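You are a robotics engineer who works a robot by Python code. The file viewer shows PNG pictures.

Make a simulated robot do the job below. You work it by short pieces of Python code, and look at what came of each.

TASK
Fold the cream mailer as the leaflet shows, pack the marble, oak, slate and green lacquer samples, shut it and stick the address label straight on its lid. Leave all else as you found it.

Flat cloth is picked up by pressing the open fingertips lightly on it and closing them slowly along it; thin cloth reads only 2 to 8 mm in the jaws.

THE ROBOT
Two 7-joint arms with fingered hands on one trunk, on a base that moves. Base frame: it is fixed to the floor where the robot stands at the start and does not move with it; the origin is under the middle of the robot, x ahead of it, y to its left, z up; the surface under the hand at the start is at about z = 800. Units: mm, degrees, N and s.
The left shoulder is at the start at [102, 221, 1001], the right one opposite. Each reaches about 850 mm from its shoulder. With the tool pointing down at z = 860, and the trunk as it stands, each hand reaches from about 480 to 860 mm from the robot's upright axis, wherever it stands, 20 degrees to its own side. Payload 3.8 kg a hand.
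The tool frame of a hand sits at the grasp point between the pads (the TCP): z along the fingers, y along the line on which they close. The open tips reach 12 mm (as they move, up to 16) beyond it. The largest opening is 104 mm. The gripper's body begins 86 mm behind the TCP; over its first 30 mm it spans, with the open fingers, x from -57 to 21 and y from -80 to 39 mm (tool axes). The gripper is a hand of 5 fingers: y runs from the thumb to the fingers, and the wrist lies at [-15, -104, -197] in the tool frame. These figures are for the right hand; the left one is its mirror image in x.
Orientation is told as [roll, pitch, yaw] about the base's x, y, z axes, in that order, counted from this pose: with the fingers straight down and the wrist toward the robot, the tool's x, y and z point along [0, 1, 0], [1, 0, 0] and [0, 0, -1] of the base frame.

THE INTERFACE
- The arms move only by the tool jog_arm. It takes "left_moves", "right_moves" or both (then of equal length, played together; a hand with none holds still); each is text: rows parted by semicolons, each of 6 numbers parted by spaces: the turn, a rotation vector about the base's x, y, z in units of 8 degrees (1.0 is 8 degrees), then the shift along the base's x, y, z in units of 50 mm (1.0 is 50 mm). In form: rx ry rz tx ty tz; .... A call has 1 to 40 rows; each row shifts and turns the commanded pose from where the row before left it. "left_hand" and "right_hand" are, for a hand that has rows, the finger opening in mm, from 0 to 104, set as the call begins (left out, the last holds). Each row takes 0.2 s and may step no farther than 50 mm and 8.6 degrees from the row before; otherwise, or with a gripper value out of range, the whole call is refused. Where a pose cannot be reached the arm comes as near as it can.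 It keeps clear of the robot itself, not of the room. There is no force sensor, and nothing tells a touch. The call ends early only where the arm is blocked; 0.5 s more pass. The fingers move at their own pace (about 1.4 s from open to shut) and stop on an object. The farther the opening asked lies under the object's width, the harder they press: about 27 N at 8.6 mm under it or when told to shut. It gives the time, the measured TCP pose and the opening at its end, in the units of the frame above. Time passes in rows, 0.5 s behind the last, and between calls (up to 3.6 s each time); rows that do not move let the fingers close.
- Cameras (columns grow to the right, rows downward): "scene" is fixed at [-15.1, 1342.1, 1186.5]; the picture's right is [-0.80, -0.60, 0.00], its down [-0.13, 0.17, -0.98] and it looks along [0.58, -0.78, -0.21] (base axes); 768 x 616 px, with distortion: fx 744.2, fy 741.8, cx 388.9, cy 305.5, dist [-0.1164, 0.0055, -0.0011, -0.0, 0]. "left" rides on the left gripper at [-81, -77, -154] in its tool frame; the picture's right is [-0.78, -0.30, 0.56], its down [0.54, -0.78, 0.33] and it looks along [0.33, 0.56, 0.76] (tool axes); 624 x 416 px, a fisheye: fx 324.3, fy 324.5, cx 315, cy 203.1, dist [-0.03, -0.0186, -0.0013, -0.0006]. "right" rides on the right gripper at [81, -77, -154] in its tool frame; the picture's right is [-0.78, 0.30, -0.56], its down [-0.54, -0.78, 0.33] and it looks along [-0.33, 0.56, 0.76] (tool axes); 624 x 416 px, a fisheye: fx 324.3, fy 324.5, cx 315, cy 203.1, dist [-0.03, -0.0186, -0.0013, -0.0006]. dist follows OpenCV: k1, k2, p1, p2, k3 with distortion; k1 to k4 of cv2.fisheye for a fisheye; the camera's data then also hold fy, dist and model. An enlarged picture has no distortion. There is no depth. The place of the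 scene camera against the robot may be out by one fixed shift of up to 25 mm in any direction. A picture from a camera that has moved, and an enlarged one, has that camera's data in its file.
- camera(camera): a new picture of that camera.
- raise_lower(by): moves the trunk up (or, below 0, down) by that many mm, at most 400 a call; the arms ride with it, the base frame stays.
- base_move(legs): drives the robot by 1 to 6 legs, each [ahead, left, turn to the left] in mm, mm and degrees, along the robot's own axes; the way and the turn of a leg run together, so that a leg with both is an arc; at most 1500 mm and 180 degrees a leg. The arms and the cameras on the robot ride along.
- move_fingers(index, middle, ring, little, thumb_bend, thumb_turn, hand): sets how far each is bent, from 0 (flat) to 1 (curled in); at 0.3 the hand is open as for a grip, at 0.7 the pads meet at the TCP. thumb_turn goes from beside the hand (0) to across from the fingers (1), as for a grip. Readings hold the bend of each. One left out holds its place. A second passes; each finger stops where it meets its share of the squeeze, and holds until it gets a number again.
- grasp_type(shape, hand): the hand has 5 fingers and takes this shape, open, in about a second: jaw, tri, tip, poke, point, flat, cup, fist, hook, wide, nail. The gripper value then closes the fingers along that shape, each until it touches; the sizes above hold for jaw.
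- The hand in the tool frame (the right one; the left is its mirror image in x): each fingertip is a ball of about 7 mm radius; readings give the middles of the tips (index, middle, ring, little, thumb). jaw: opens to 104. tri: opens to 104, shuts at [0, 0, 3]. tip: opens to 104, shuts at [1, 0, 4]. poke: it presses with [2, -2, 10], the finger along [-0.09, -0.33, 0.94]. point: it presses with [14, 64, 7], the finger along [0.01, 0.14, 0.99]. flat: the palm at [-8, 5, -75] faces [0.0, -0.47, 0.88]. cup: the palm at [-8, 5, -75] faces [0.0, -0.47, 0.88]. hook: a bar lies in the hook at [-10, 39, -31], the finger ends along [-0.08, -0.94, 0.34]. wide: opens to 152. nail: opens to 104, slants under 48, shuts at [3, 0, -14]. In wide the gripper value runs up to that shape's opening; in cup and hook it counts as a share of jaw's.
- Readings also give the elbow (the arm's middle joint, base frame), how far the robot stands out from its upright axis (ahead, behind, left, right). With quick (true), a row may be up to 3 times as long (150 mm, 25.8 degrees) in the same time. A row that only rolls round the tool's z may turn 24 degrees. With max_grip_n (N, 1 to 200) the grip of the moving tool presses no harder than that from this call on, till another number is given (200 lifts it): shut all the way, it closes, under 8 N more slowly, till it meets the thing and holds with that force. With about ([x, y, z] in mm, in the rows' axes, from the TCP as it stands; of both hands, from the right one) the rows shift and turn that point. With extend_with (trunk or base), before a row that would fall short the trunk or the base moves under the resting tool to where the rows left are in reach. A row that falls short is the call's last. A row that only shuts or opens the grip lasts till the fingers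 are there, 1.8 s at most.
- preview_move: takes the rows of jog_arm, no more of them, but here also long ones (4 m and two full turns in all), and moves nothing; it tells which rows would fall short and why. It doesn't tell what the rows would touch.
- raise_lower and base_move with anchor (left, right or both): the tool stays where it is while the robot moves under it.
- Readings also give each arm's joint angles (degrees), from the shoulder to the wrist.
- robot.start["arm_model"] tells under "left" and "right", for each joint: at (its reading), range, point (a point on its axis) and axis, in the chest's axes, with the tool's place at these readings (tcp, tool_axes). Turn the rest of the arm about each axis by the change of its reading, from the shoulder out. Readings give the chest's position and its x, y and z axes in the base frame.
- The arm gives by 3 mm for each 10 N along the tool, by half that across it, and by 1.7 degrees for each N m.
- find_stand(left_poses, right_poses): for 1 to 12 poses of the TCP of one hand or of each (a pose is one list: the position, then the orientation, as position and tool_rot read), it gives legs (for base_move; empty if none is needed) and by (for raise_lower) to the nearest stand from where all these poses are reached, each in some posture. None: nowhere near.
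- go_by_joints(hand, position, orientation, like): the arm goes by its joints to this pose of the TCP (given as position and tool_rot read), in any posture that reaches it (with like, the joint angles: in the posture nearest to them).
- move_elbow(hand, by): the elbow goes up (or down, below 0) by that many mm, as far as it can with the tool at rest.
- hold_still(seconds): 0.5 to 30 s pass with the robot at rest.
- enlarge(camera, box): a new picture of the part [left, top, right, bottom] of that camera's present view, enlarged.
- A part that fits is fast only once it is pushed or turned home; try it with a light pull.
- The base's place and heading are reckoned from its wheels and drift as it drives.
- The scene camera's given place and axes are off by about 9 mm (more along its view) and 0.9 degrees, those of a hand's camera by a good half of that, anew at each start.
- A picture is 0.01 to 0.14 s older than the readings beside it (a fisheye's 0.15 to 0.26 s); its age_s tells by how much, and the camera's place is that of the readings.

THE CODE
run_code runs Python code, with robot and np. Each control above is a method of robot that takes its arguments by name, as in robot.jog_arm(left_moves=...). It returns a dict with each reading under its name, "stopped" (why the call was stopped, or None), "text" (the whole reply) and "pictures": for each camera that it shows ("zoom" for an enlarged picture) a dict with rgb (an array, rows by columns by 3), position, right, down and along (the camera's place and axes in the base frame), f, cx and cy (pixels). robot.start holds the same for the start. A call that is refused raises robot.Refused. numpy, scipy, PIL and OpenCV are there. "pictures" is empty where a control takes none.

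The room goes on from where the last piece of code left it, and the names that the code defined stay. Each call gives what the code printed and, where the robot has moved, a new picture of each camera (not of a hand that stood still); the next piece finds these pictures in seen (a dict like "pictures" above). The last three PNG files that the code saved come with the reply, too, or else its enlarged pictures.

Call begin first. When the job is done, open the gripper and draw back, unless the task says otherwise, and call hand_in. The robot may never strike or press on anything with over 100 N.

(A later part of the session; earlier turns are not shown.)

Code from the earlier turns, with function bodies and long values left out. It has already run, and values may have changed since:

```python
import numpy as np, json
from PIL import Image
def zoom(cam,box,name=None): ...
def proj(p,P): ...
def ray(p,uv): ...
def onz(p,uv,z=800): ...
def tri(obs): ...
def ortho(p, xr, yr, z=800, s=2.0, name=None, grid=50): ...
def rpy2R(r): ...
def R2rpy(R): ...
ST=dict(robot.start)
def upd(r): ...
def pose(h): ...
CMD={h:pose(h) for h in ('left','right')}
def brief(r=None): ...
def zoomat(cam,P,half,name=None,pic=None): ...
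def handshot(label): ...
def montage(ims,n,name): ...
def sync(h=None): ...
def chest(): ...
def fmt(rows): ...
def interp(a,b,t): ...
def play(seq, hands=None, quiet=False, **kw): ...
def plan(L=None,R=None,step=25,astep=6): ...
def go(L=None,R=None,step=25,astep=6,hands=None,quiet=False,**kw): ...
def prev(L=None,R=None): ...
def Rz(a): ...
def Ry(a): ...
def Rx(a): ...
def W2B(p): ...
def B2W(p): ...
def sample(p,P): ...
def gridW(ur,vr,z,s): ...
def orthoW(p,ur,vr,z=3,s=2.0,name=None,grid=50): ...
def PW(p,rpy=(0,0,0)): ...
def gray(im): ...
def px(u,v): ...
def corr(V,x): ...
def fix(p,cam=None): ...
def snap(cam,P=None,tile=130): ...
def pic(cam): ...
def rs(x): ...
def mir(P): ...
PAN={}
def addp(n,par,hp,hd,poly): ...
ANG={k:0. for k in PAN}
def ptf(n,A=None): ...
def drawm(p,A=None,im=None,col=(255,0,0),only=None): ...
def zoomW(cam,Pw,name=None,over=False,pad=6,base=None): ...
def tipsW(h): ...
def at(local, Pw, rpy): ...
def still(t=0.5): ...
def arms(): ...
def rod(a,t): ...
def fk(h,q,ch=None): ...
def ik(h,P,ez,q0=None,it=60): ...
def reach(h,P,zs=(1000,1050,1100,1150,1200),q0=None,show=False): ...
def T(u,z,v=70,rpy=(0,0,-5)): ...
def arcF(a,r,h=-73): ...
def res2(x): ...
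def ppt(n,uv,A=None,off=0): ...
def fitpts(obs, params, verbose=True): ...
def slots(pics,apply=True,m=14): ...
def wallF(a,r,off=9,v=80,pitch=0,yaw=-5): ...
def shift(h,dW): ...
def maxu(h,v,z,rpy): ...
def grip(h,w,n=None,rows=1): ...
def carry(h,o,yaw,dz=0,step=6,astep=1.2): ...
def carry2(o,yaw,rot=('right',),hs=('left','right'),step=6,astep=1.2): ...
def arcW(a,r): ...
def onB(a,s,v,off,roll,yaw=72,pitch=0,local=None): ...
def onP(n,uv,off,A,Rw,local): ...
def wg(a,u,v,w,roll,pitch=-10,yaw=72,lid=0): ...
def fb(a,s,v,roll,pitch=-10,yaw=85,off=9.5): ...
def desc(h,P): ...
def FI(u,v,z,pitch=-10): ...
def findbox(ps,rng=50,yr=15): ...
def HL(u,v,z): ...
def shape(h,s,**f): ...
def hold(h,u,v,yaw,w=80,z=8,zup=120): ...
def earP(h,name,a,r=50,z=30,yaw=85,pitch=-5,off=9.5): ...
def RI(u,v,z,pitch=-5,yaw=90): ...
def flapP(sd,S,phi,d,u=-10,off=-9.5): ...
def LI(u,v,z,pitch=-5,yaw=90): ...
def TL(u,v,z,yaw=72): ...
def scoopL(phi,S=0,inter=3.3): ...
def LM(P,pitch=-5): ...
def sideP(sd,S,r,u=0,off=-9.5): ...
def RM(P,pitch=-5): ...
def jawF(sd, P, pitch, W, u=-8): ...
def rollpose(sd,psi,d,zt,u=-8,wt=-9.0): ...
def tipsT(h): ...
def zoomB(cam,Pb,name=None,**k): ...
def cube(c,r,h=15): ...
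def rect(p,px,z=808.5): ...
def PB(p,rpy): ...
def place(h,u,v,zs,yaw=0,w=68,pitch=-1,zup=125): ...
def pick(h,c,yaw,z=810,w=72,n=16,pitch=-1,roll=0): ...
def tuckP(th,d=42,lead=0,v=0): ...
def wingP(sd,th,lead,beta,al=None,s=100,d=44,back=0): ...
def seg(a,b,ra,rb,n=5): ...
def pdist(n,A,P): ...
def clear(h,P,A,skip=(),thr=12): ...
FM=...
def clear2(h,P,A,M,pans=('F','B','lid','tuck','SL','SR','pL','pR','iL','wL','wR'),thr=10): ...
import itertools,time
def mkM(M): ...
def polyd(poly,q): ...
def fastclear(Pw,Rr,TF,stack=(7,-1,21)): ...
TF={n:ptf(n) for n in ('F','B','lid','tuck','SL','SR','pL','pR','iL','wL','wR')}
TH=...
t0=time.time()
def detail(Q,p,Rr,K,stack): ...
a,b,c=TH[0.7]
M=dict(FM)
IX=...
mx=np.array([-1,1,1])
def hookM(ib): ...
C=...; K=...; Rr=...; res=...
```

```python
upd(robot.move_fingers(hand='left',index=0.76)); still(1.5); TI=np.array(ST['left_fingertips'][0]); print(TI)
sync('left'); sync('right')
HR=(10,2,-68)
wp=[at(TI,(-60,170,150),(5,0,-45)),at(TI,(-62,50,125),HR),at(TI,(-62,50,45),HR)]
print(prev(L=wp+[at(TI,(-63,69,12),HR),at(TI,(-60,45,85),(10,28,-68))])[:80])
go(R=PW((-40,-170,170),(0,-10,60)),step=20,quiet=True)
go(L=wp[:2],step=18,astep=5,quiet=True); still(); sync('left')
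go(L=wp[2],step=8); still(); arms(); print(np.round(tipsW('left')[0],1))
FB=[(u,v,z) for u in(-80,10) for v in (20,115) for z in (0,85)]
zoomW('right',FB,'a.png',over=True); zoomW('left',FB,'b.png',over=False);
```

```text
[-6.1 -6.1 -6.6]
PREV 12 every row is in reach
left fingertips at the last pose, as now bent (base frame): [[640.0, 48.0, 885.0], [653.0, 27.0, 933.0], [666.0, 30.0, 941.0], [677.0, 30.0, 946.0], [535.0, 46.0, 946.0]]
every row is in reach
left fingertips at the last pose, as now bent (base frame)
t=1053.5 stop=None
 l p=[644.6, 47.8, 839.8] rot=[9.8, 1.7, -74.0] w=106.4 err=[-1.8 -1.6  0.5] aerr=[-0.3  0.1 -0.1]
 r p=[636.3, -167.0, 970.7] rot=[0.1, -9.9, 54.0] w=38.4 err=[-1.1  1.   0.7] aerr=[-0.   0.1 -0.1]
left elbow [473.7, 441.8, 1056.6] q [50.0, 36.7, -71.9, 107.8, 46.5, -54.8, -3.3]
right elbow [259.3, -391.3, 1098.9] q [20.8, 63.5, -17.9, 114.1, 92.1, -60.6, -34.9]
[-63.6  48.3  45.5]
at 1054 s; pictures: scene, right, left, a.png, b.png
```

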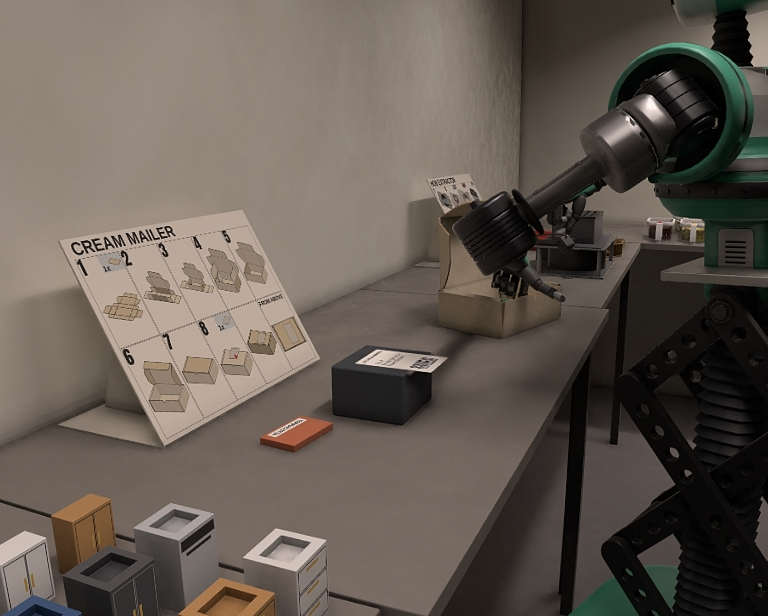

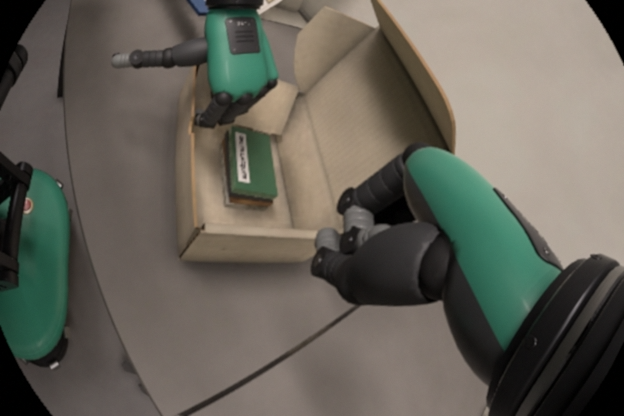

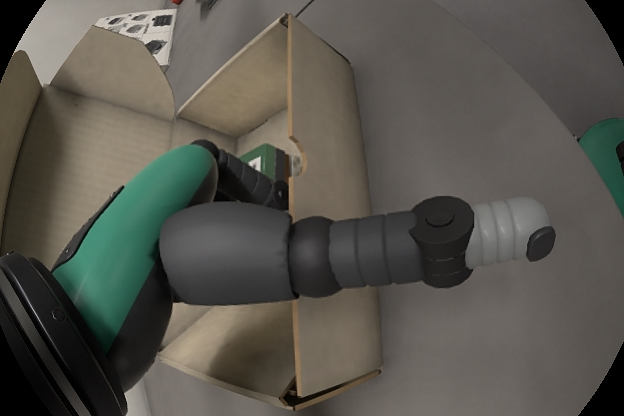

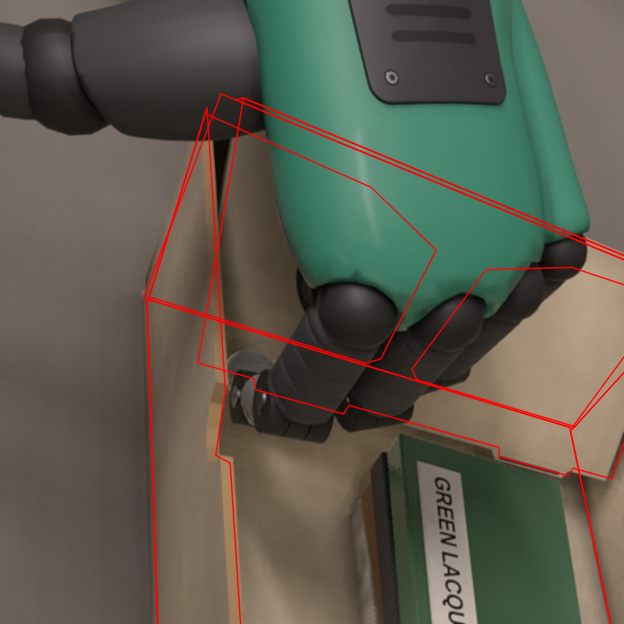

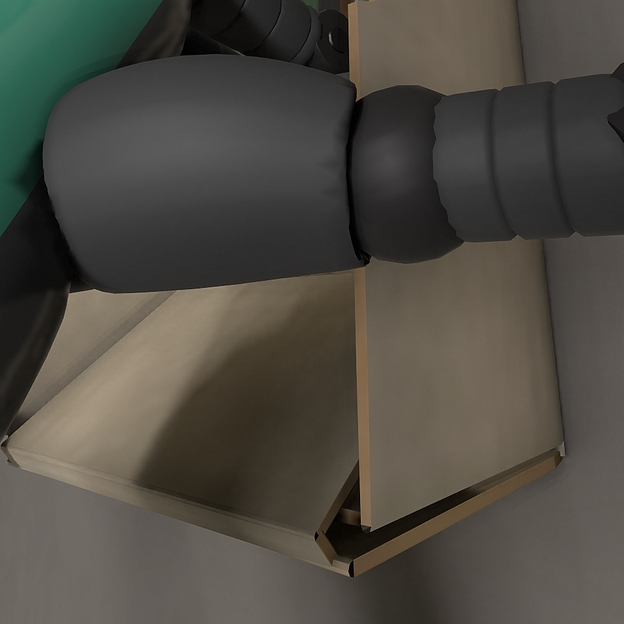

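```python
go(R=PW((-10,-150,150),(0,-15,65)),step=15,quiet=True)
sync('left'); go(L=at(TI,(-62,52,20),HR),step=6,quiet=True); still(); print(np.round(tipsW('left')[0],1)); sync('left')
go(L=at(TI,(-62,53,11.5),HR),step=3,quiet=True); still(); print(np.round(tipsW('left')[0],1),np.round(pose('left')[0]-CMD['left'][0],1))
go(L=at(TI,(-62.5,69,11.5),HR),step=3,quiet=True); still(); print(np.round(tipsW('left')[0],1),np.round(pose('left')[0]-CMD['left'][0],1))
zoomW('right',[(u,v,z) for u in(-80,60) for v in (40,85) for z in (0,50)],'a.png',over=True); zoomW('left',FB,'b.png',over=False);
```

```text
[-61.   52.8  19.2]
[-61.9  52.3  11.6] [ 0.1 -0.7  0.2]
[-63.4  69.8  12.1] [-0.8  1.   0.7]
at 1060 s; pictures: scene, right, left, a.png, b.png
```

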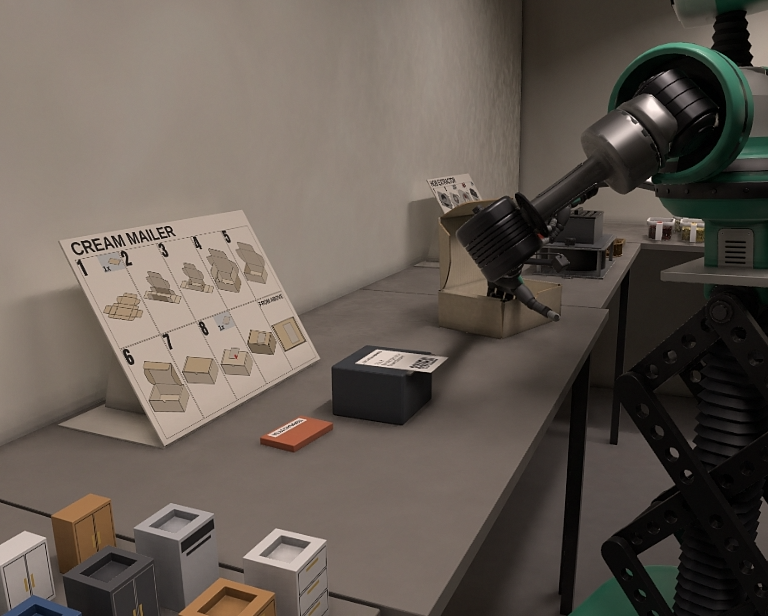

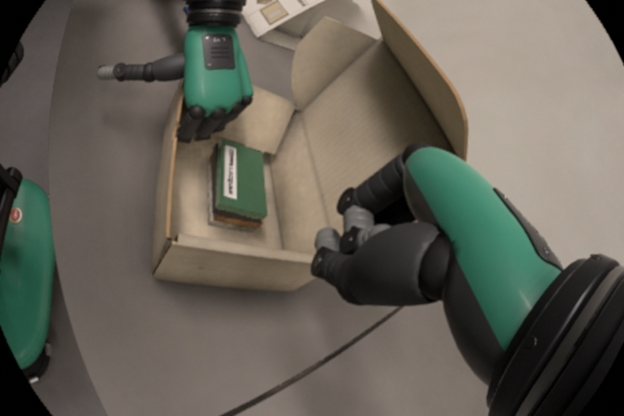

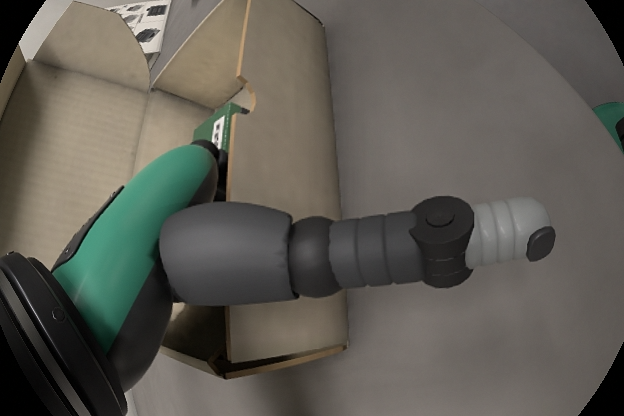

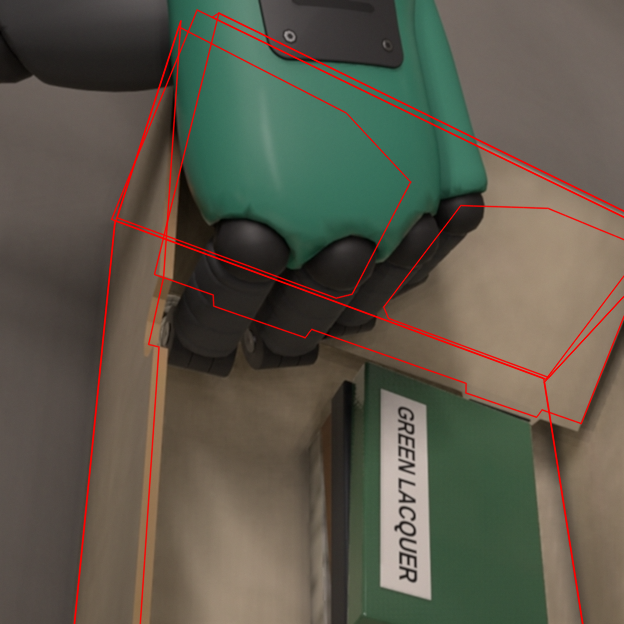

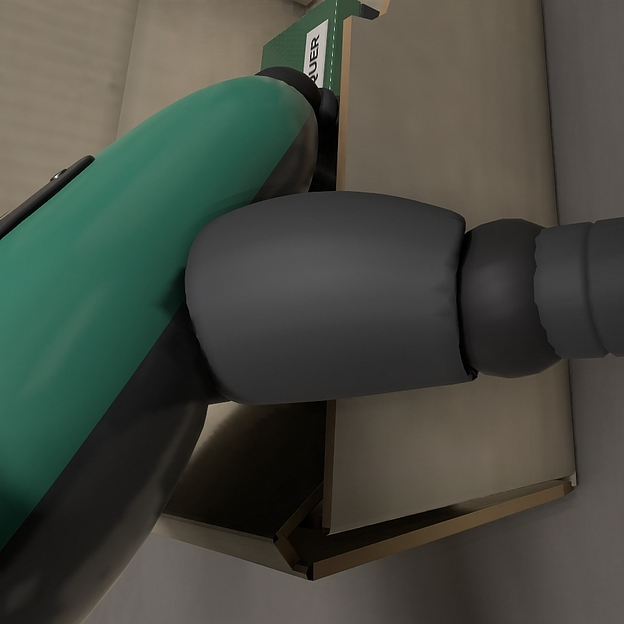

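```python
def hookP(psi,extra,pitch,u=-62.5):
    ps=np.radians(psi); E=np.array([111,82])+72*np.array([-np.cos(ps),-np.sin(ps)])+1.5*np.array([np.sin(ps),-np.cos(ps)])
    return at(TI,(u,E[0]+extra,E[1]-8),(10,pitch,-68))
go(L=[hookP(52,4,2),hookP(46,4.5,4),hookP(40,5,8),hookP(32,6,13),hookP(25,7,18)],step=3,astep=3); still()
print(np.round(tipsW('left')[0],1))
zoomW('right',[(u,v,z) for u in(-80,80) for v in (30,115) for z in (0,85)],'a.png',over=True); zoomW('left',FB,'b.png',over=False);
```

```text
t=1063.6 stop=None
 l p=[645.3, 55.2, 835.0] rot=[9.8, 17.7, -73.7] w=107.3 err=[-0.5  0.7 -0.2] aerr=[-0.3  0.1  0.2]
 r p=[668.8, -150.5, 949.5] rot=[-0.1, -15.0, 59.2] w=38.4 err=[-0.5  0.7 -0.5] aerr=[-0.  -0.1  0. ]
[-61.8  54.3  40.6]
at 1064 s; pictures: scene, left, a.png, b.png
```

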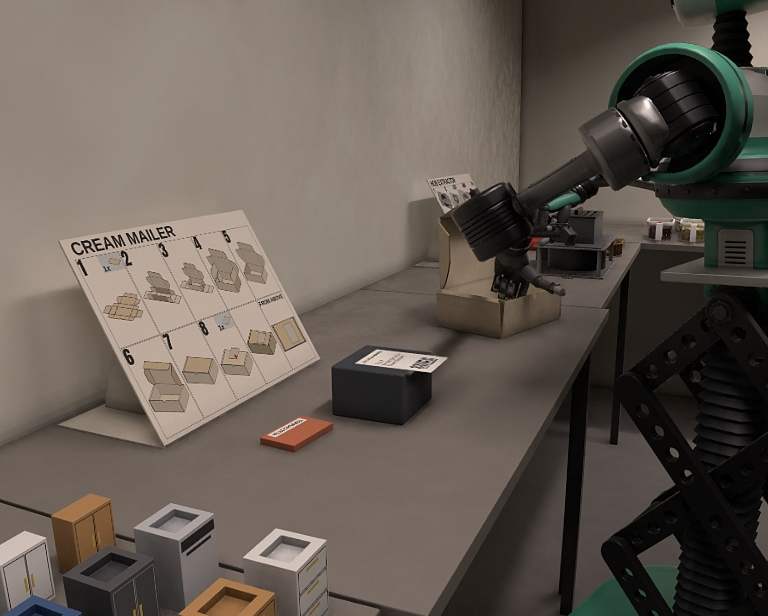

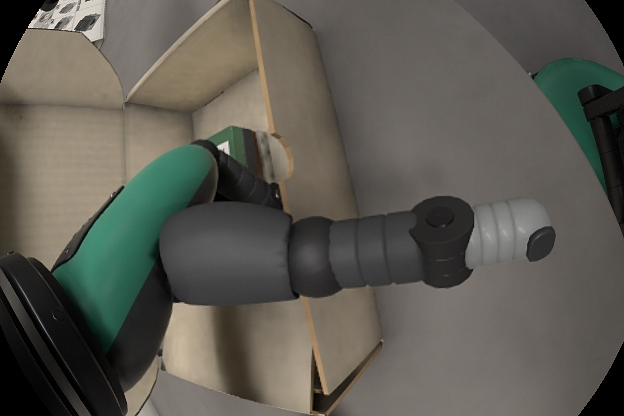

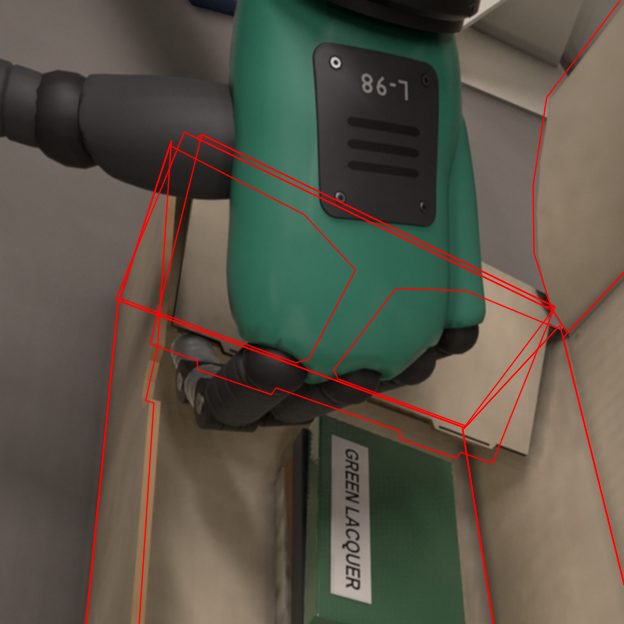

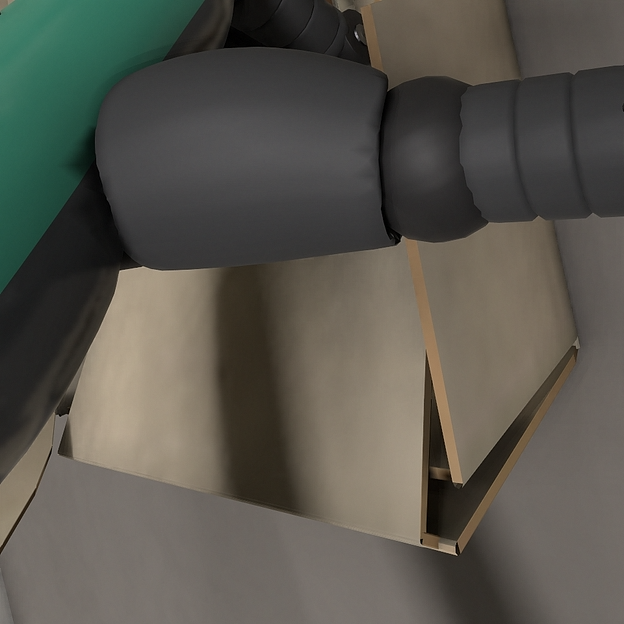

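```python
za=zoomW('right',[(u,v,z) for u in(-80,80) for v in (30,115) for z in (0,85)]); zb=zoomW('left',FB)
ANG.update(SL=72,pL=48,iL=85)
obs=[(za,(527,455),'iL',(71,269)),(za,(173,327),'iL',(-71,269)),(zb,(459,551),'SL',(-78,189)),(zb,(424,543),'pL',(-74,197)),(zb,(60,453),'pL',(74,197)),(zb,(578,342),'floor',(-78,113.5),-1.5),(zb,(459,486),'F',(-152,111))]
fitpts(obs,['SL','pL','iL','F']); print('edge',np.round(ppt('iL',(-62,269)),1),'apex',np.round(ppt('pL',(-62,197)),1))
sync('right')
go(R=[PW((-45,-175,120),(0,0,90)),PW((-45,-165,16),(0,0,90))],step=15,astep=6,quiet=True); still(); sync('right')
go(R=PW((-45,-155,16),(0,0,90)),step=3); still(); arms()
Image.fromarray(drawm(snap('right'))).save('a.png')
```

```text
{'SL': 78.6, 'pL': 69.4, 'iL': 58.2, 'F': 85.1} pose  res [2.7 2.3 0.7 2.6 1.1 2.3 3. ]
edge [-62.   56.7  48.4] apex [-62.  121.2  80.2]
t=1068.5 stop=None
 l p=[645.4, 55.5, 834.8] rot=[10.0, 17.9, -73.6] w=107.3 err=[-0.4  1.  -0.4] aerr=[-0.1 -0.   0.2]
 r p=[633.2, -152.2, 815.5] rot=[-0.3, -0.2, 84.3] w=38.4 err=[-0.7  0.4 -0.5] aerr=[ 0.2 -0.3  0.1]
left elbow [506.7, 396.3, 1066.8] q [57.1, 27.9, -76.0, 100.4, 48.9, -71.8, -2.3]
right elbow [319.7, -334.7, 1036.2] q [30.7, 45.4, -36.2, 89.5, 86.1, -75.0, -71.9]
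at 1069 s; pictures: scene, right, a.png
```

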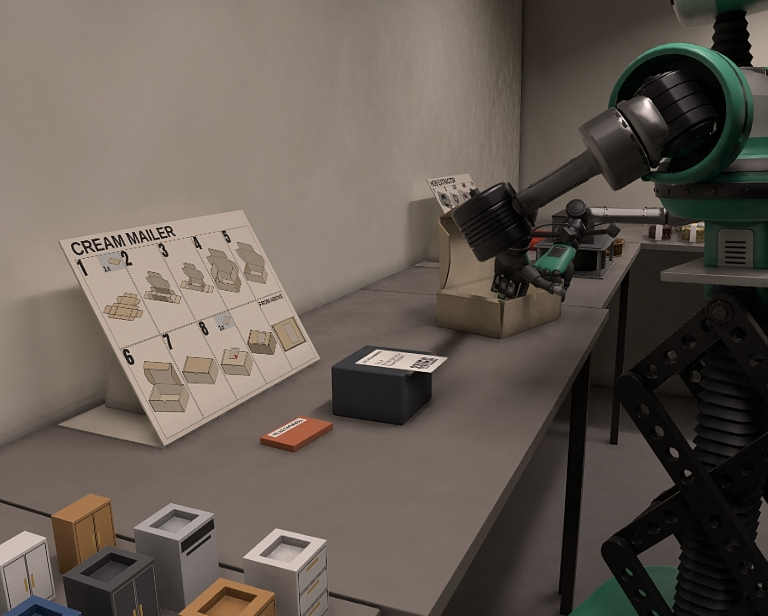

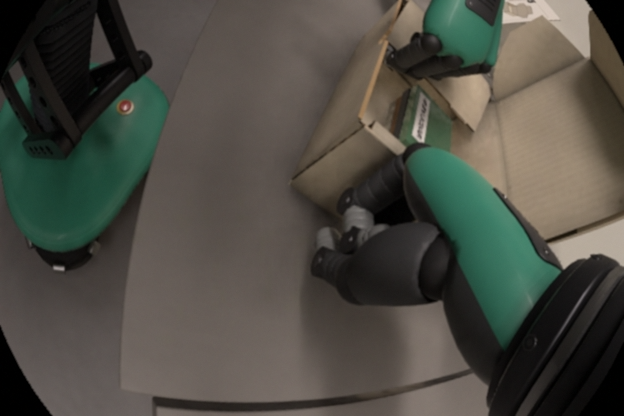

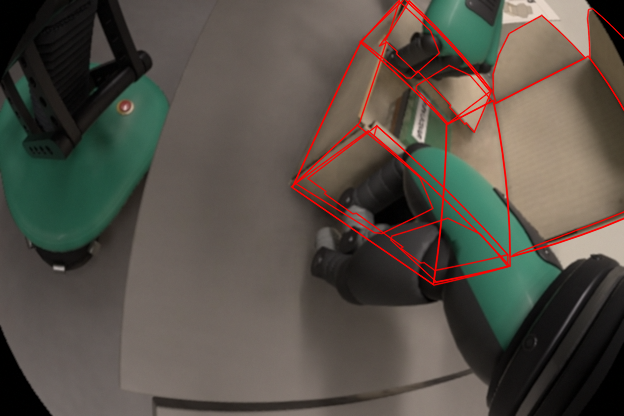

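```python
sync('left')
go(L=at(TI,(-60,58,36),(10,10,-72)),step=3,astep=3,quiet=True)
upd(robot.move_fingers(hand='left',index=0.80)); still(1.2); TI=np.array(ST['left_fingertips'][0]); print(TI,np.round(tipsW('left')[0],1)); sync('left')
go(L=[at(TI,(-59,68,46),(8,10,-76)),at(TI,(-58,71,56),(6,12,-80)),at(TI,(-57,73,66),(4,14,-85))],step=3,astep=3); still()
print(np.round(tipsW('left'),1))
za=zoomW('right',[(u,v,z) for u in(-80,80) for v in (40,140) for z in (40,85)],'a.png'); zb=zoomW('scene',[(u,v,z) for u in(-90,90) for v in (40,160) for z in (0,130)],'b.png')
```

```text
[ -5.5 -12.7 -13.7] [-62.1  62.2  44.7]
t=1074.9 stop=None
 l p=[651.9, 64.6, 850.5] rot=[4.1, 14.1, -90.6] w=101.6 err=[ 0.4 -1.6  0.5] aerr=[ 0.1 -0.1  0.2]
 r p=[633.2, -152.3, 815.4] rot=[-0.3, -0.2, 84.3] w=38.4 err=[-0.7  0.3 -0.6] aerr=[ 0.2 -0.3  0.1]
[[ -56.2   69.7   65.7]
 [ -43.    56.2  108.9]
 [ -29.    59.   115.9]
 [ -16.2   58.4  120.4]
 [-154.7   96.1  121.1]]
at 1076 s; pictures: scene, left, a.png, b.png
```

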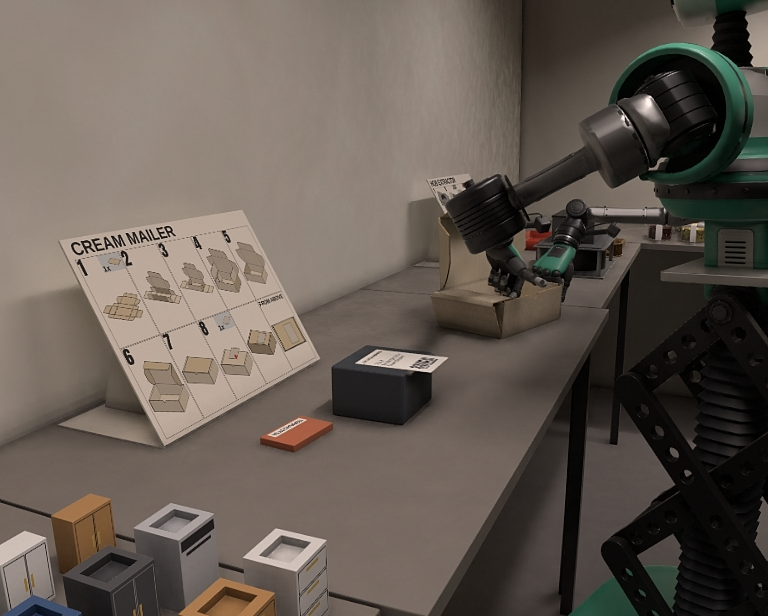

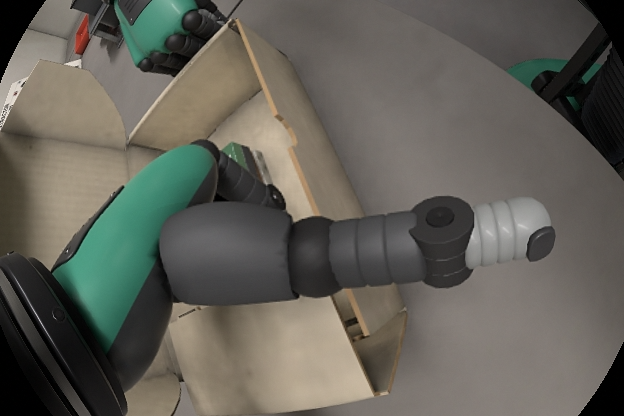

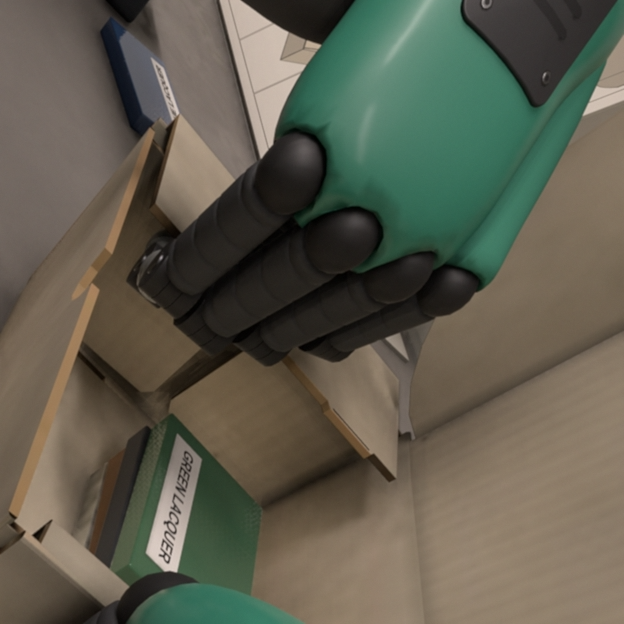

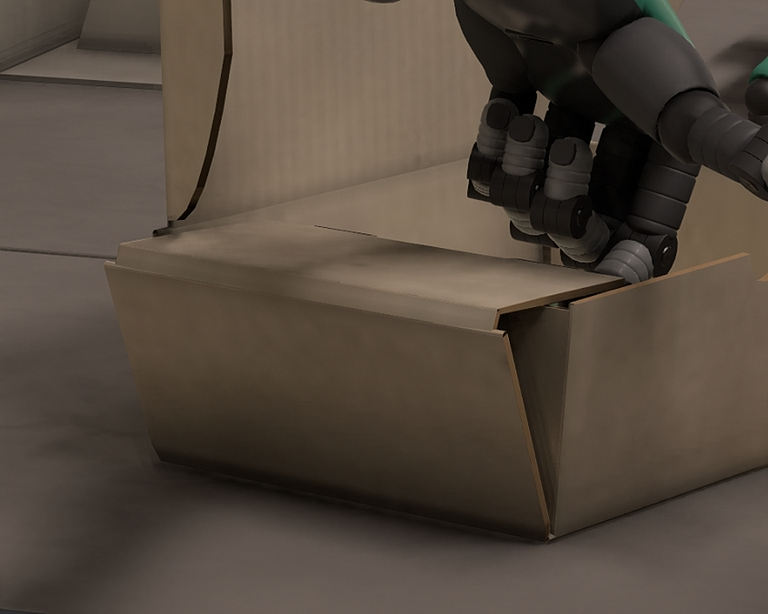

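```python
ANG.update(SL=68,pL=45,iL=65)
obs=[(zb,(506,334),'SL',(-78,189)),(zb,(107,264),'SL',(78,189)),(zb,(498,313),'pL',(-74,197)),(zb,(120,245),'pL',(74,197)),(zb,(625,280),'iL',(-71,269)),(za,(393,477),'iL',(71,269)),(zb,(550,541),'floor',(-78,113.5),-1.5),(zb,(160,461),'floor',(78,114),-1.5)]
fitpts(obs,['SL','pL','iL']); print('edge',np.round(ppt('iL',(-56,269)),1),'apex',np.round(ppt('pL',(-56,197)),1),'Stop',np.round(ppt('SL',(-56,189)),1))
sync('left'); go(L=at(TI,(-57,76,66),(2,26,-88)),step=3,astep=3,quiet=True); still()
for tt in (0.6,1.0):
    upd(robot.move_fingers(hand='left',thumb_turn=tt,thumb_bend=0.0)); still(1.2); print(tt,ST['left_fingertips'][4],np.round(tipsW('left')[[0,4]],1).tolist())
zb=zoomW('scene',[(u,v,z) for u in(-90,90) for v in (40,160) for z in (0,130)],'b.png')
```

```text
{'SL': 66.3, 'pL': 45.4, 'iL': 70.8} pose  res [0.8 0.8 1.4 0.5 0.9 0.5 1.3 0.2]
edge [-56.   68.6  75.4] apex [-56.  140.5  78.5] Stop [-56.  143.5  71.1]
0.6 [-60.3, -73.4, -20.9] [[-56.5, 76.4, 66.5], [-113.1, 128.4, 97.1]]
1.0 [-3.1, -76.4, -6.3] [[-56.5, 76.4, 66.5], [-55.7, 138.0, 87.1]]
at 1082 s; pictures: scene, left, b.png
```

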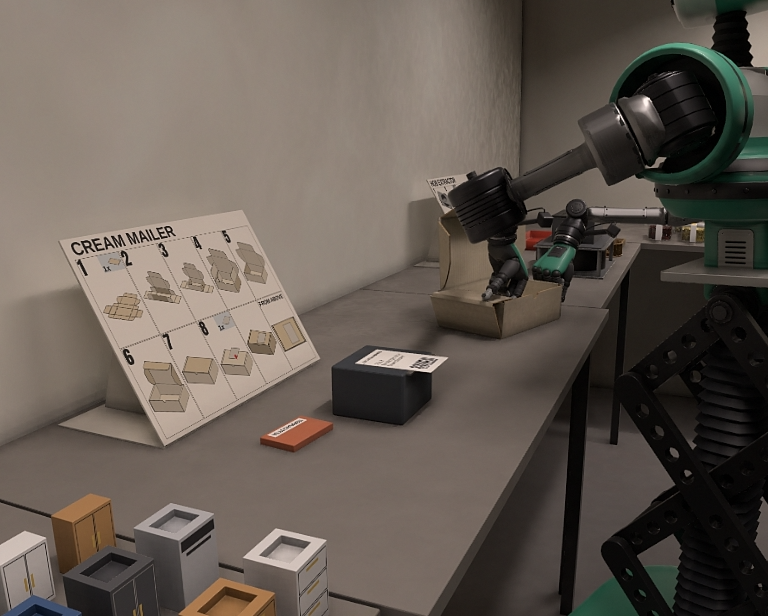

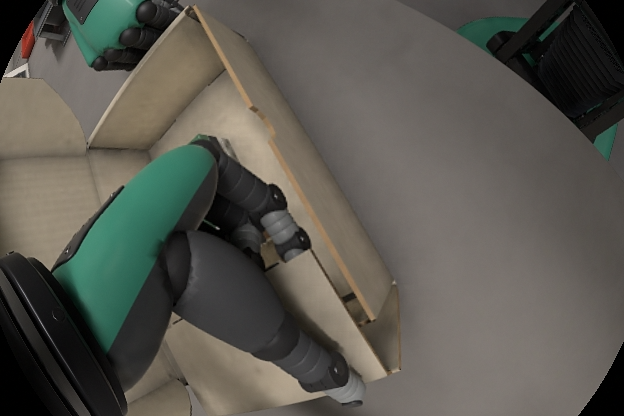

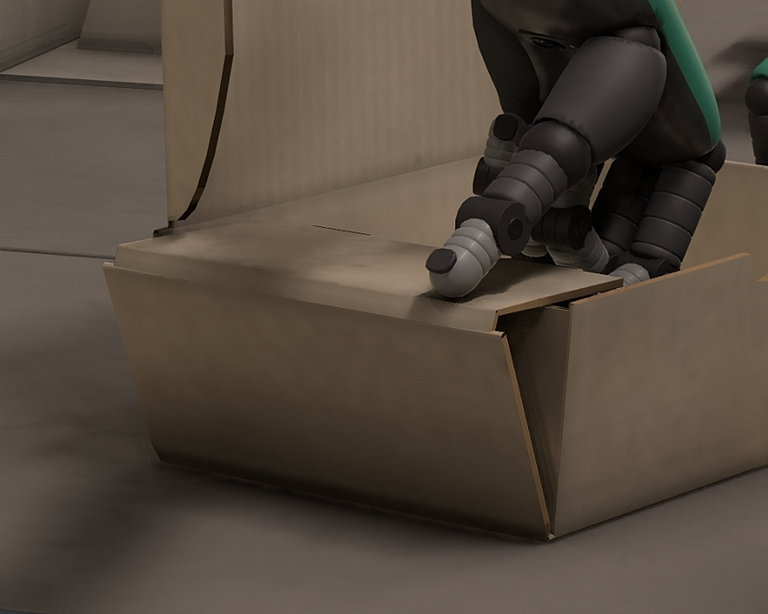

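```python
sync('left')
upd(robot.move_fingers(hand='left',index=0.77)); still(1.0); TI=np.array(ST['left_fingertips'][0]); sync('left')
go(L=at(TI,(-57,76,66),(2,24,-88)),step=3,astep=3,quiet=True)
upd(robot.move_fingers(hand='left',index=0.735)); still(1.0); TI=np.array(ST['left_fingertips'][0]); print(TI); sync('left')
go(L=at(TI,(-57,76,66),(2,16,-88)),step=3,astep=3,quiet=True); still(); print(np.round(tipsW('left')[[0,4]],1).tolist())
za=zoomW('left',[(u,v,z) for u in(-80,-20) for v in (55,160) for z in (60,85)],'a.png')
zb=zoomW('scene',[(u,v,z) for u in(-90,90) for v in (40,160) for z in (0,130)],'b.png')
```

```text
[-6.1 -0.5 -0.6]
[[-58.1, 75.0, 65.9], [-55.3, 147.1, 93.4]]
at 1089 s; pictures: scene, left, a.png, b.png
```

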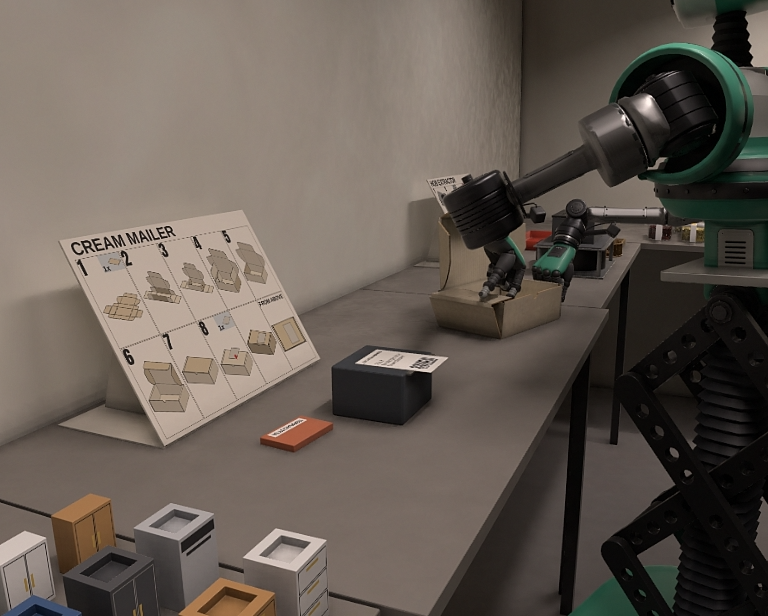

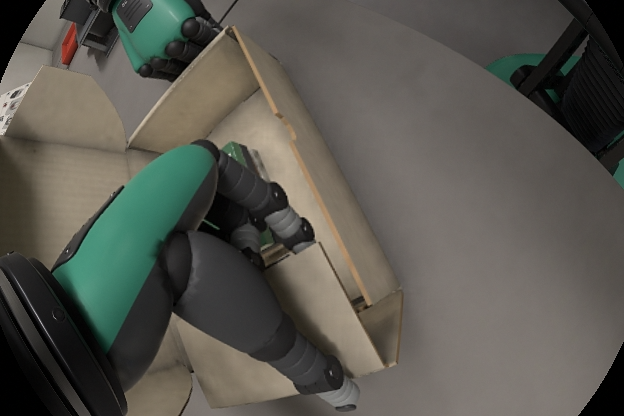

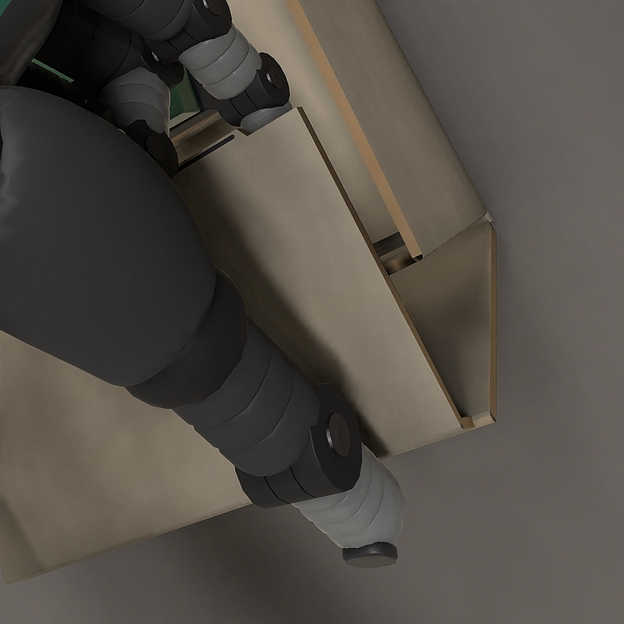

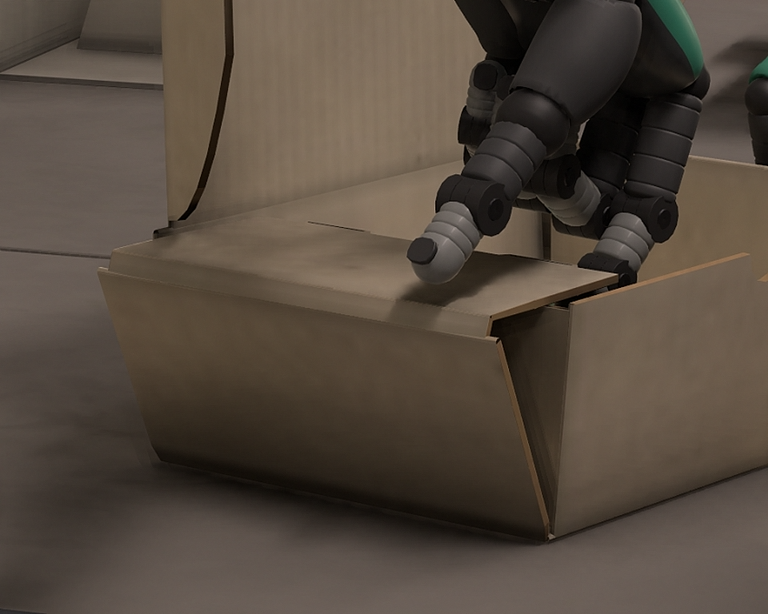

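```python
sync('left')
go(L=[at(TI,(-57,70,52),(2,26,-88)),at(TI,(-57,62,42),(8,26,-80))],step=3,astep=3,quiet=True); still()
print(np.round(tipsW('left')[[0,4]],1).tolist())
zb=zoomW('scene',[(u,v,z) for u in(-90,90) for v in (40,160) for z in (0,130)],'a.png')
za=zoomW('left',[(u,v,z) for u in(-80,-20) for v in (45,150) for z in (40,85)],'b.png')
```

```text
[[-56.0, 61.5, 43.0], [-56.2, 127.9, 83.2]]
at 1091 s; pictures: scene, left, a.png, b.png
```

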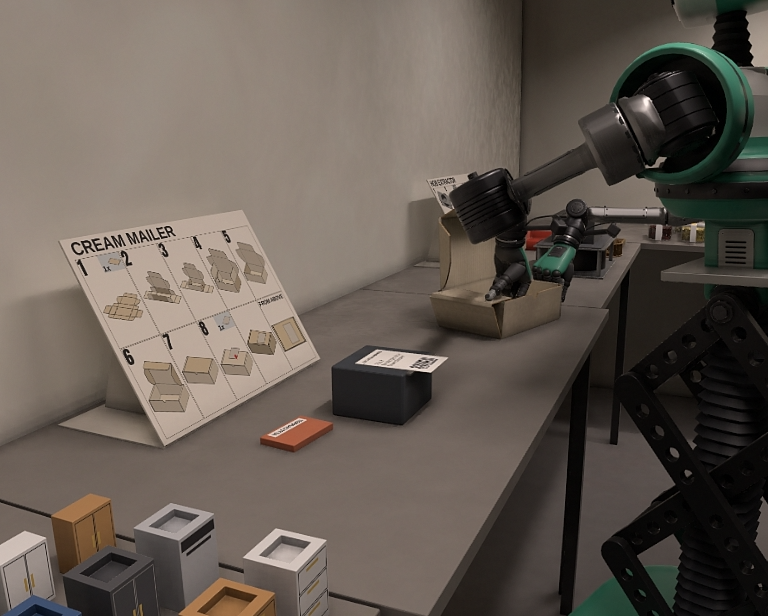

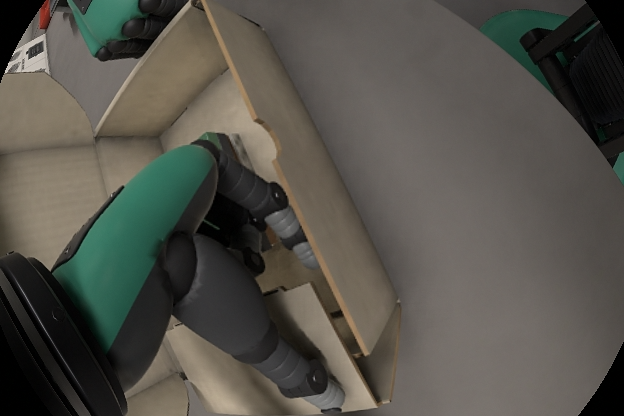

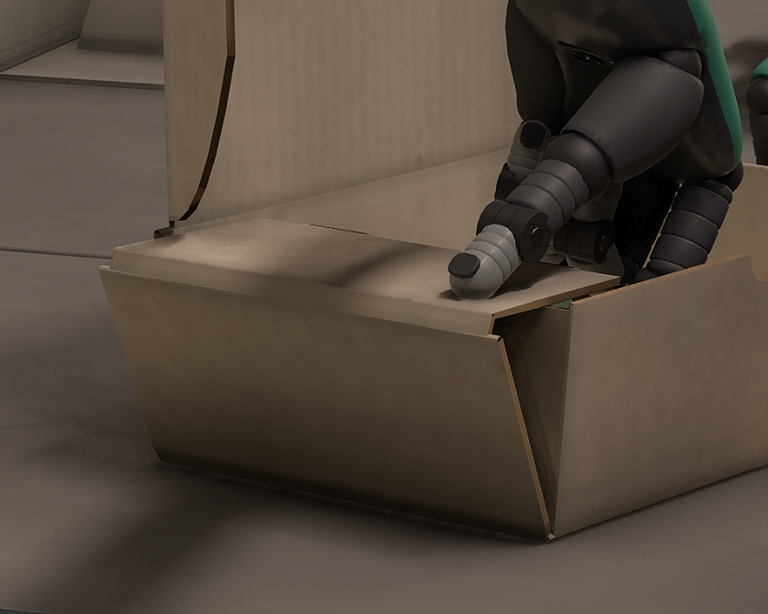

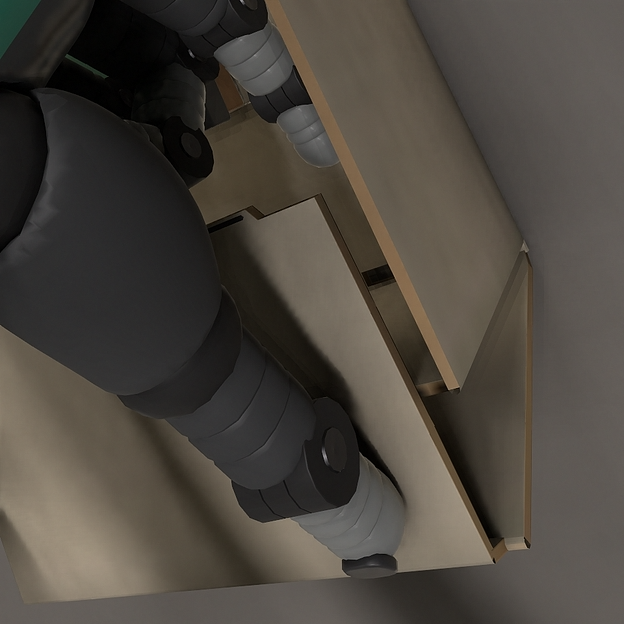

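```python
sync('left'); sync('right')
go(L=[at(TI,(-56,52,50),(8,26,-80)),at(TI,(-55,50,110),(4,22,-85)),PW((-50,215,150),(0,-10,-90))],step=10,astep=4,quiet=True)
go(R=[PW((-45,-175,20),(0,0,90)),PW((-60,-175,135),(0,0,88))],step=12,quiet=True); still()
shape('left','tri'); grip('left',20)
shape('right','point',index=0.05); still(1.0); TR=np.array(ST['right_fingertips'][0]); print(ST['right_fingertips'])
zb=zoomW('scene',[(u,v,z) for u in(-90,90) for v in (-120,160) for z in (0,130)],'a.png',over=True)
za=zoomW('left',[(u,v,z) for u in(-80,80) for v in (45,150) for z in (0,85)],'b.png',over=True)
```

```text
left tri [[-7.8, 56.6, 3.1], [9.6, 58.7, 3.9], [24.9, -6.9, -55.0], [35.9, -8.2, -62.3], [0.0, -60.3, 2.0]]
grip left 17.2 None
right point [[9.9, 91.1, -18.2], [-10.4, -7.1, -58.1], [-24.9, -9.6, -62.4], [-37.3, -10.2, -66.7], [18.3, 31.5, -26.8]]
[[9.9, 91.1, -18.2], [-10.4, -7.1, -58.1], [-24.9, -9.6, -62.4], [-37.3, -10.2, -66.7], [18.3, 31.5, -26.8]]
at 1110 s; pictures: scene, right, left, a.png, b.png
```

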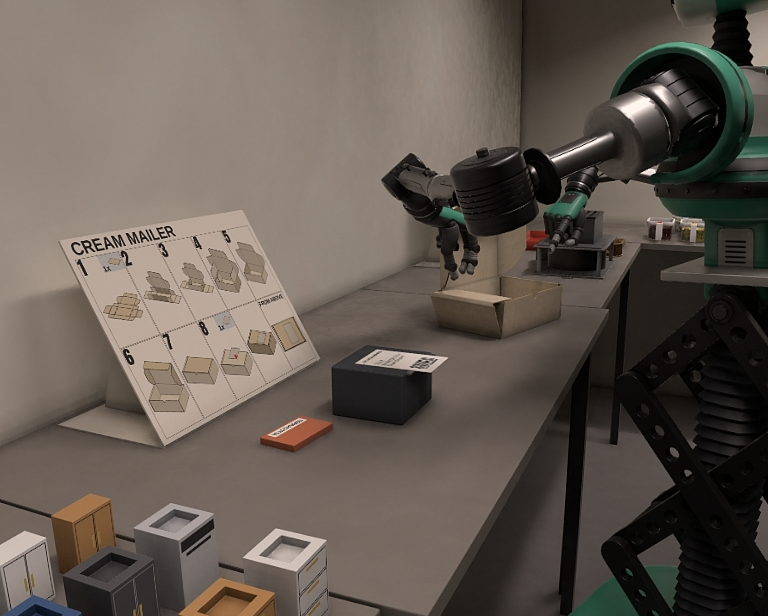

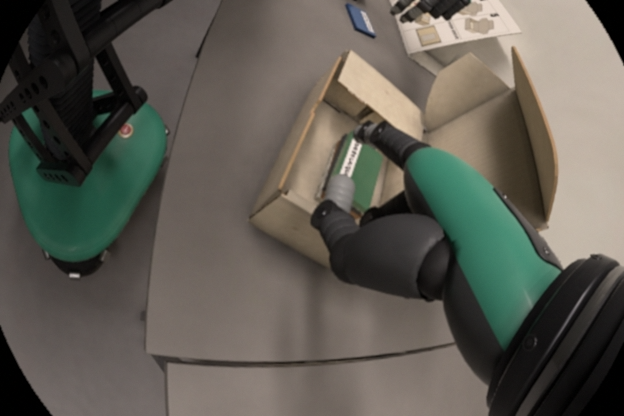

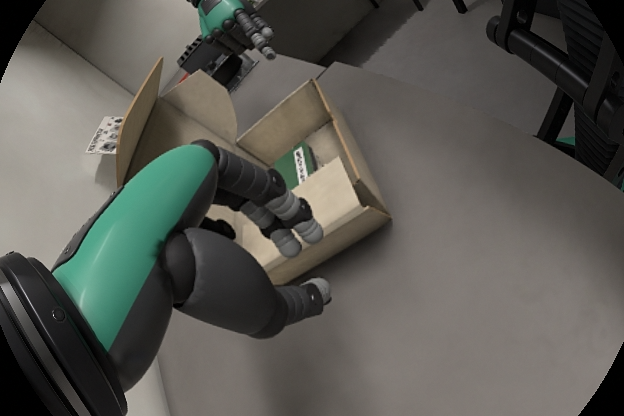

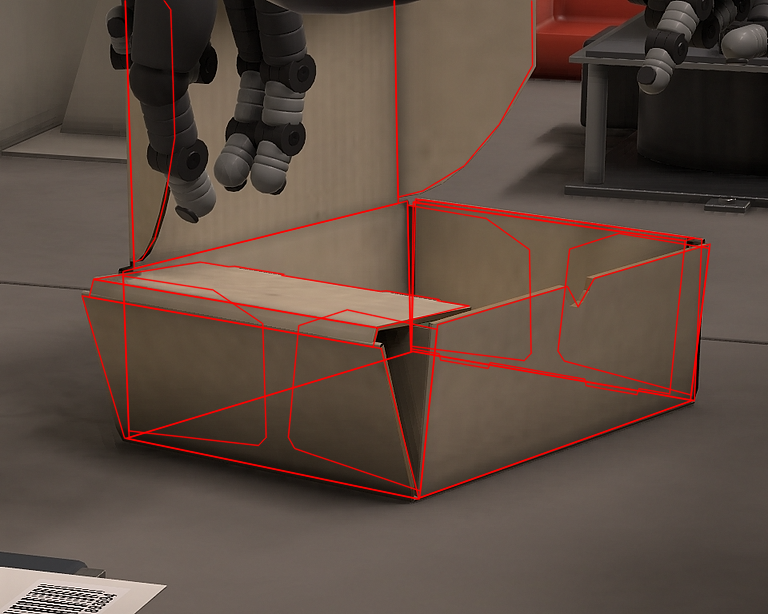

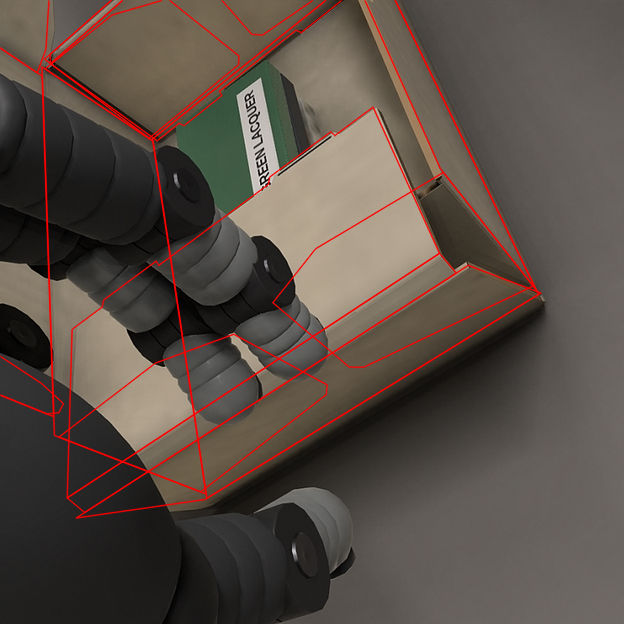

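```python
sync('left'); sync('right')
RR=(0,-17,88)
def LC(v,z,u=-35,W=13,pitch=-45): return at((0,W/2+7.5,4),(u,v,z),(0,pitch,-90))
wpR=[at(TR,(-47,30,125),RR),at(TR,(-47,45,62),RR),at(TR,(-47,74,60),RR)]
wpL=[LC(165,125),LC(140,102),LC(134,92)]
print(prev(L=wpL+[LC(104.5,80)],R=wpR+[at(TR,(-47,45,64),RR)])[:100])
go(R=wpR[:2],step=12,astep=5,quiet=True); still(); sync('right'); go(R=wpR[2],step=5,quiet=True)
go(L=wpL[:2],step=10,astep=5,hands={'left':13},quiet=True); still(); sync('left'); go(L=wpL[2],step=3); still(); arms()
print(np.round(tipsW('left')[[0,1,4]],1).tolist(),np.round(tipsW('right')[0],1))
SB=[(u,v,z) for u in(-90,90) for v in (20,160) for z in (0,130)]
zb=zoomW('scene',SB,'a.png'); za=zoomW('left',[(u,v,z) for u in(-80,-10) for v in (45,155) for z in (50,90)],'b.png')
```

```text
PREV 7 every row is in reach
left fingertips at the last pose, as now bent (base frame): [[663.0, 103.0, 880.0], [680.0, 102.0, 881.0], [702.0, 158.0, 906.0], [714.0, 162.0, 909.0], [673.0, 128.0, 857.0]]
right fingertips at the last pose, as now bent (base frame): [[652.0, 46.0, 865.0], [657.0, -61.0, 874.0], [671.0, -67.0, 878.0], [683.0, -70.0, 882.0], [635.0, -12.0, 856.0]]
every row is in reach
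left fingertips at the last pose, as now bent (base frame): [[663.0, 103.0, 88
t=1120.1 stop=None
 l p=[673.9, 148.1, 885.1] rot=[0.1, -45.1, -96.0] w=11.5 err=[-0.7  1.6  0.2] aerr=[-0.1 -0.1 -0.1]
 r p=[653.9, -7.7, 815.0] rot=[0.0, -16.8, 81.9] w=45.7 err=[-0.  -0.7 -1. ] aerr=[-0.2  0.  -0.3]
left elbow [414.7, 480.7, 1034.6] q [32.1, 43.1, -42.6, 77.9, 136.8, -68.2, -99.0]
right elbow [335.8, -275.6, 998.5] q [29.1, 30.8, -37.9, 86.4, 88.1, -65.2, -70.2]
[[-43.5, 135.8, 90.7], [-27.0, 135.2, 92.8], [-35.8, 156.8, 73.1]] [-46.6  73.5  58.8]
at 1121 s; pictures: scene, right, left, a.png, b.png
```

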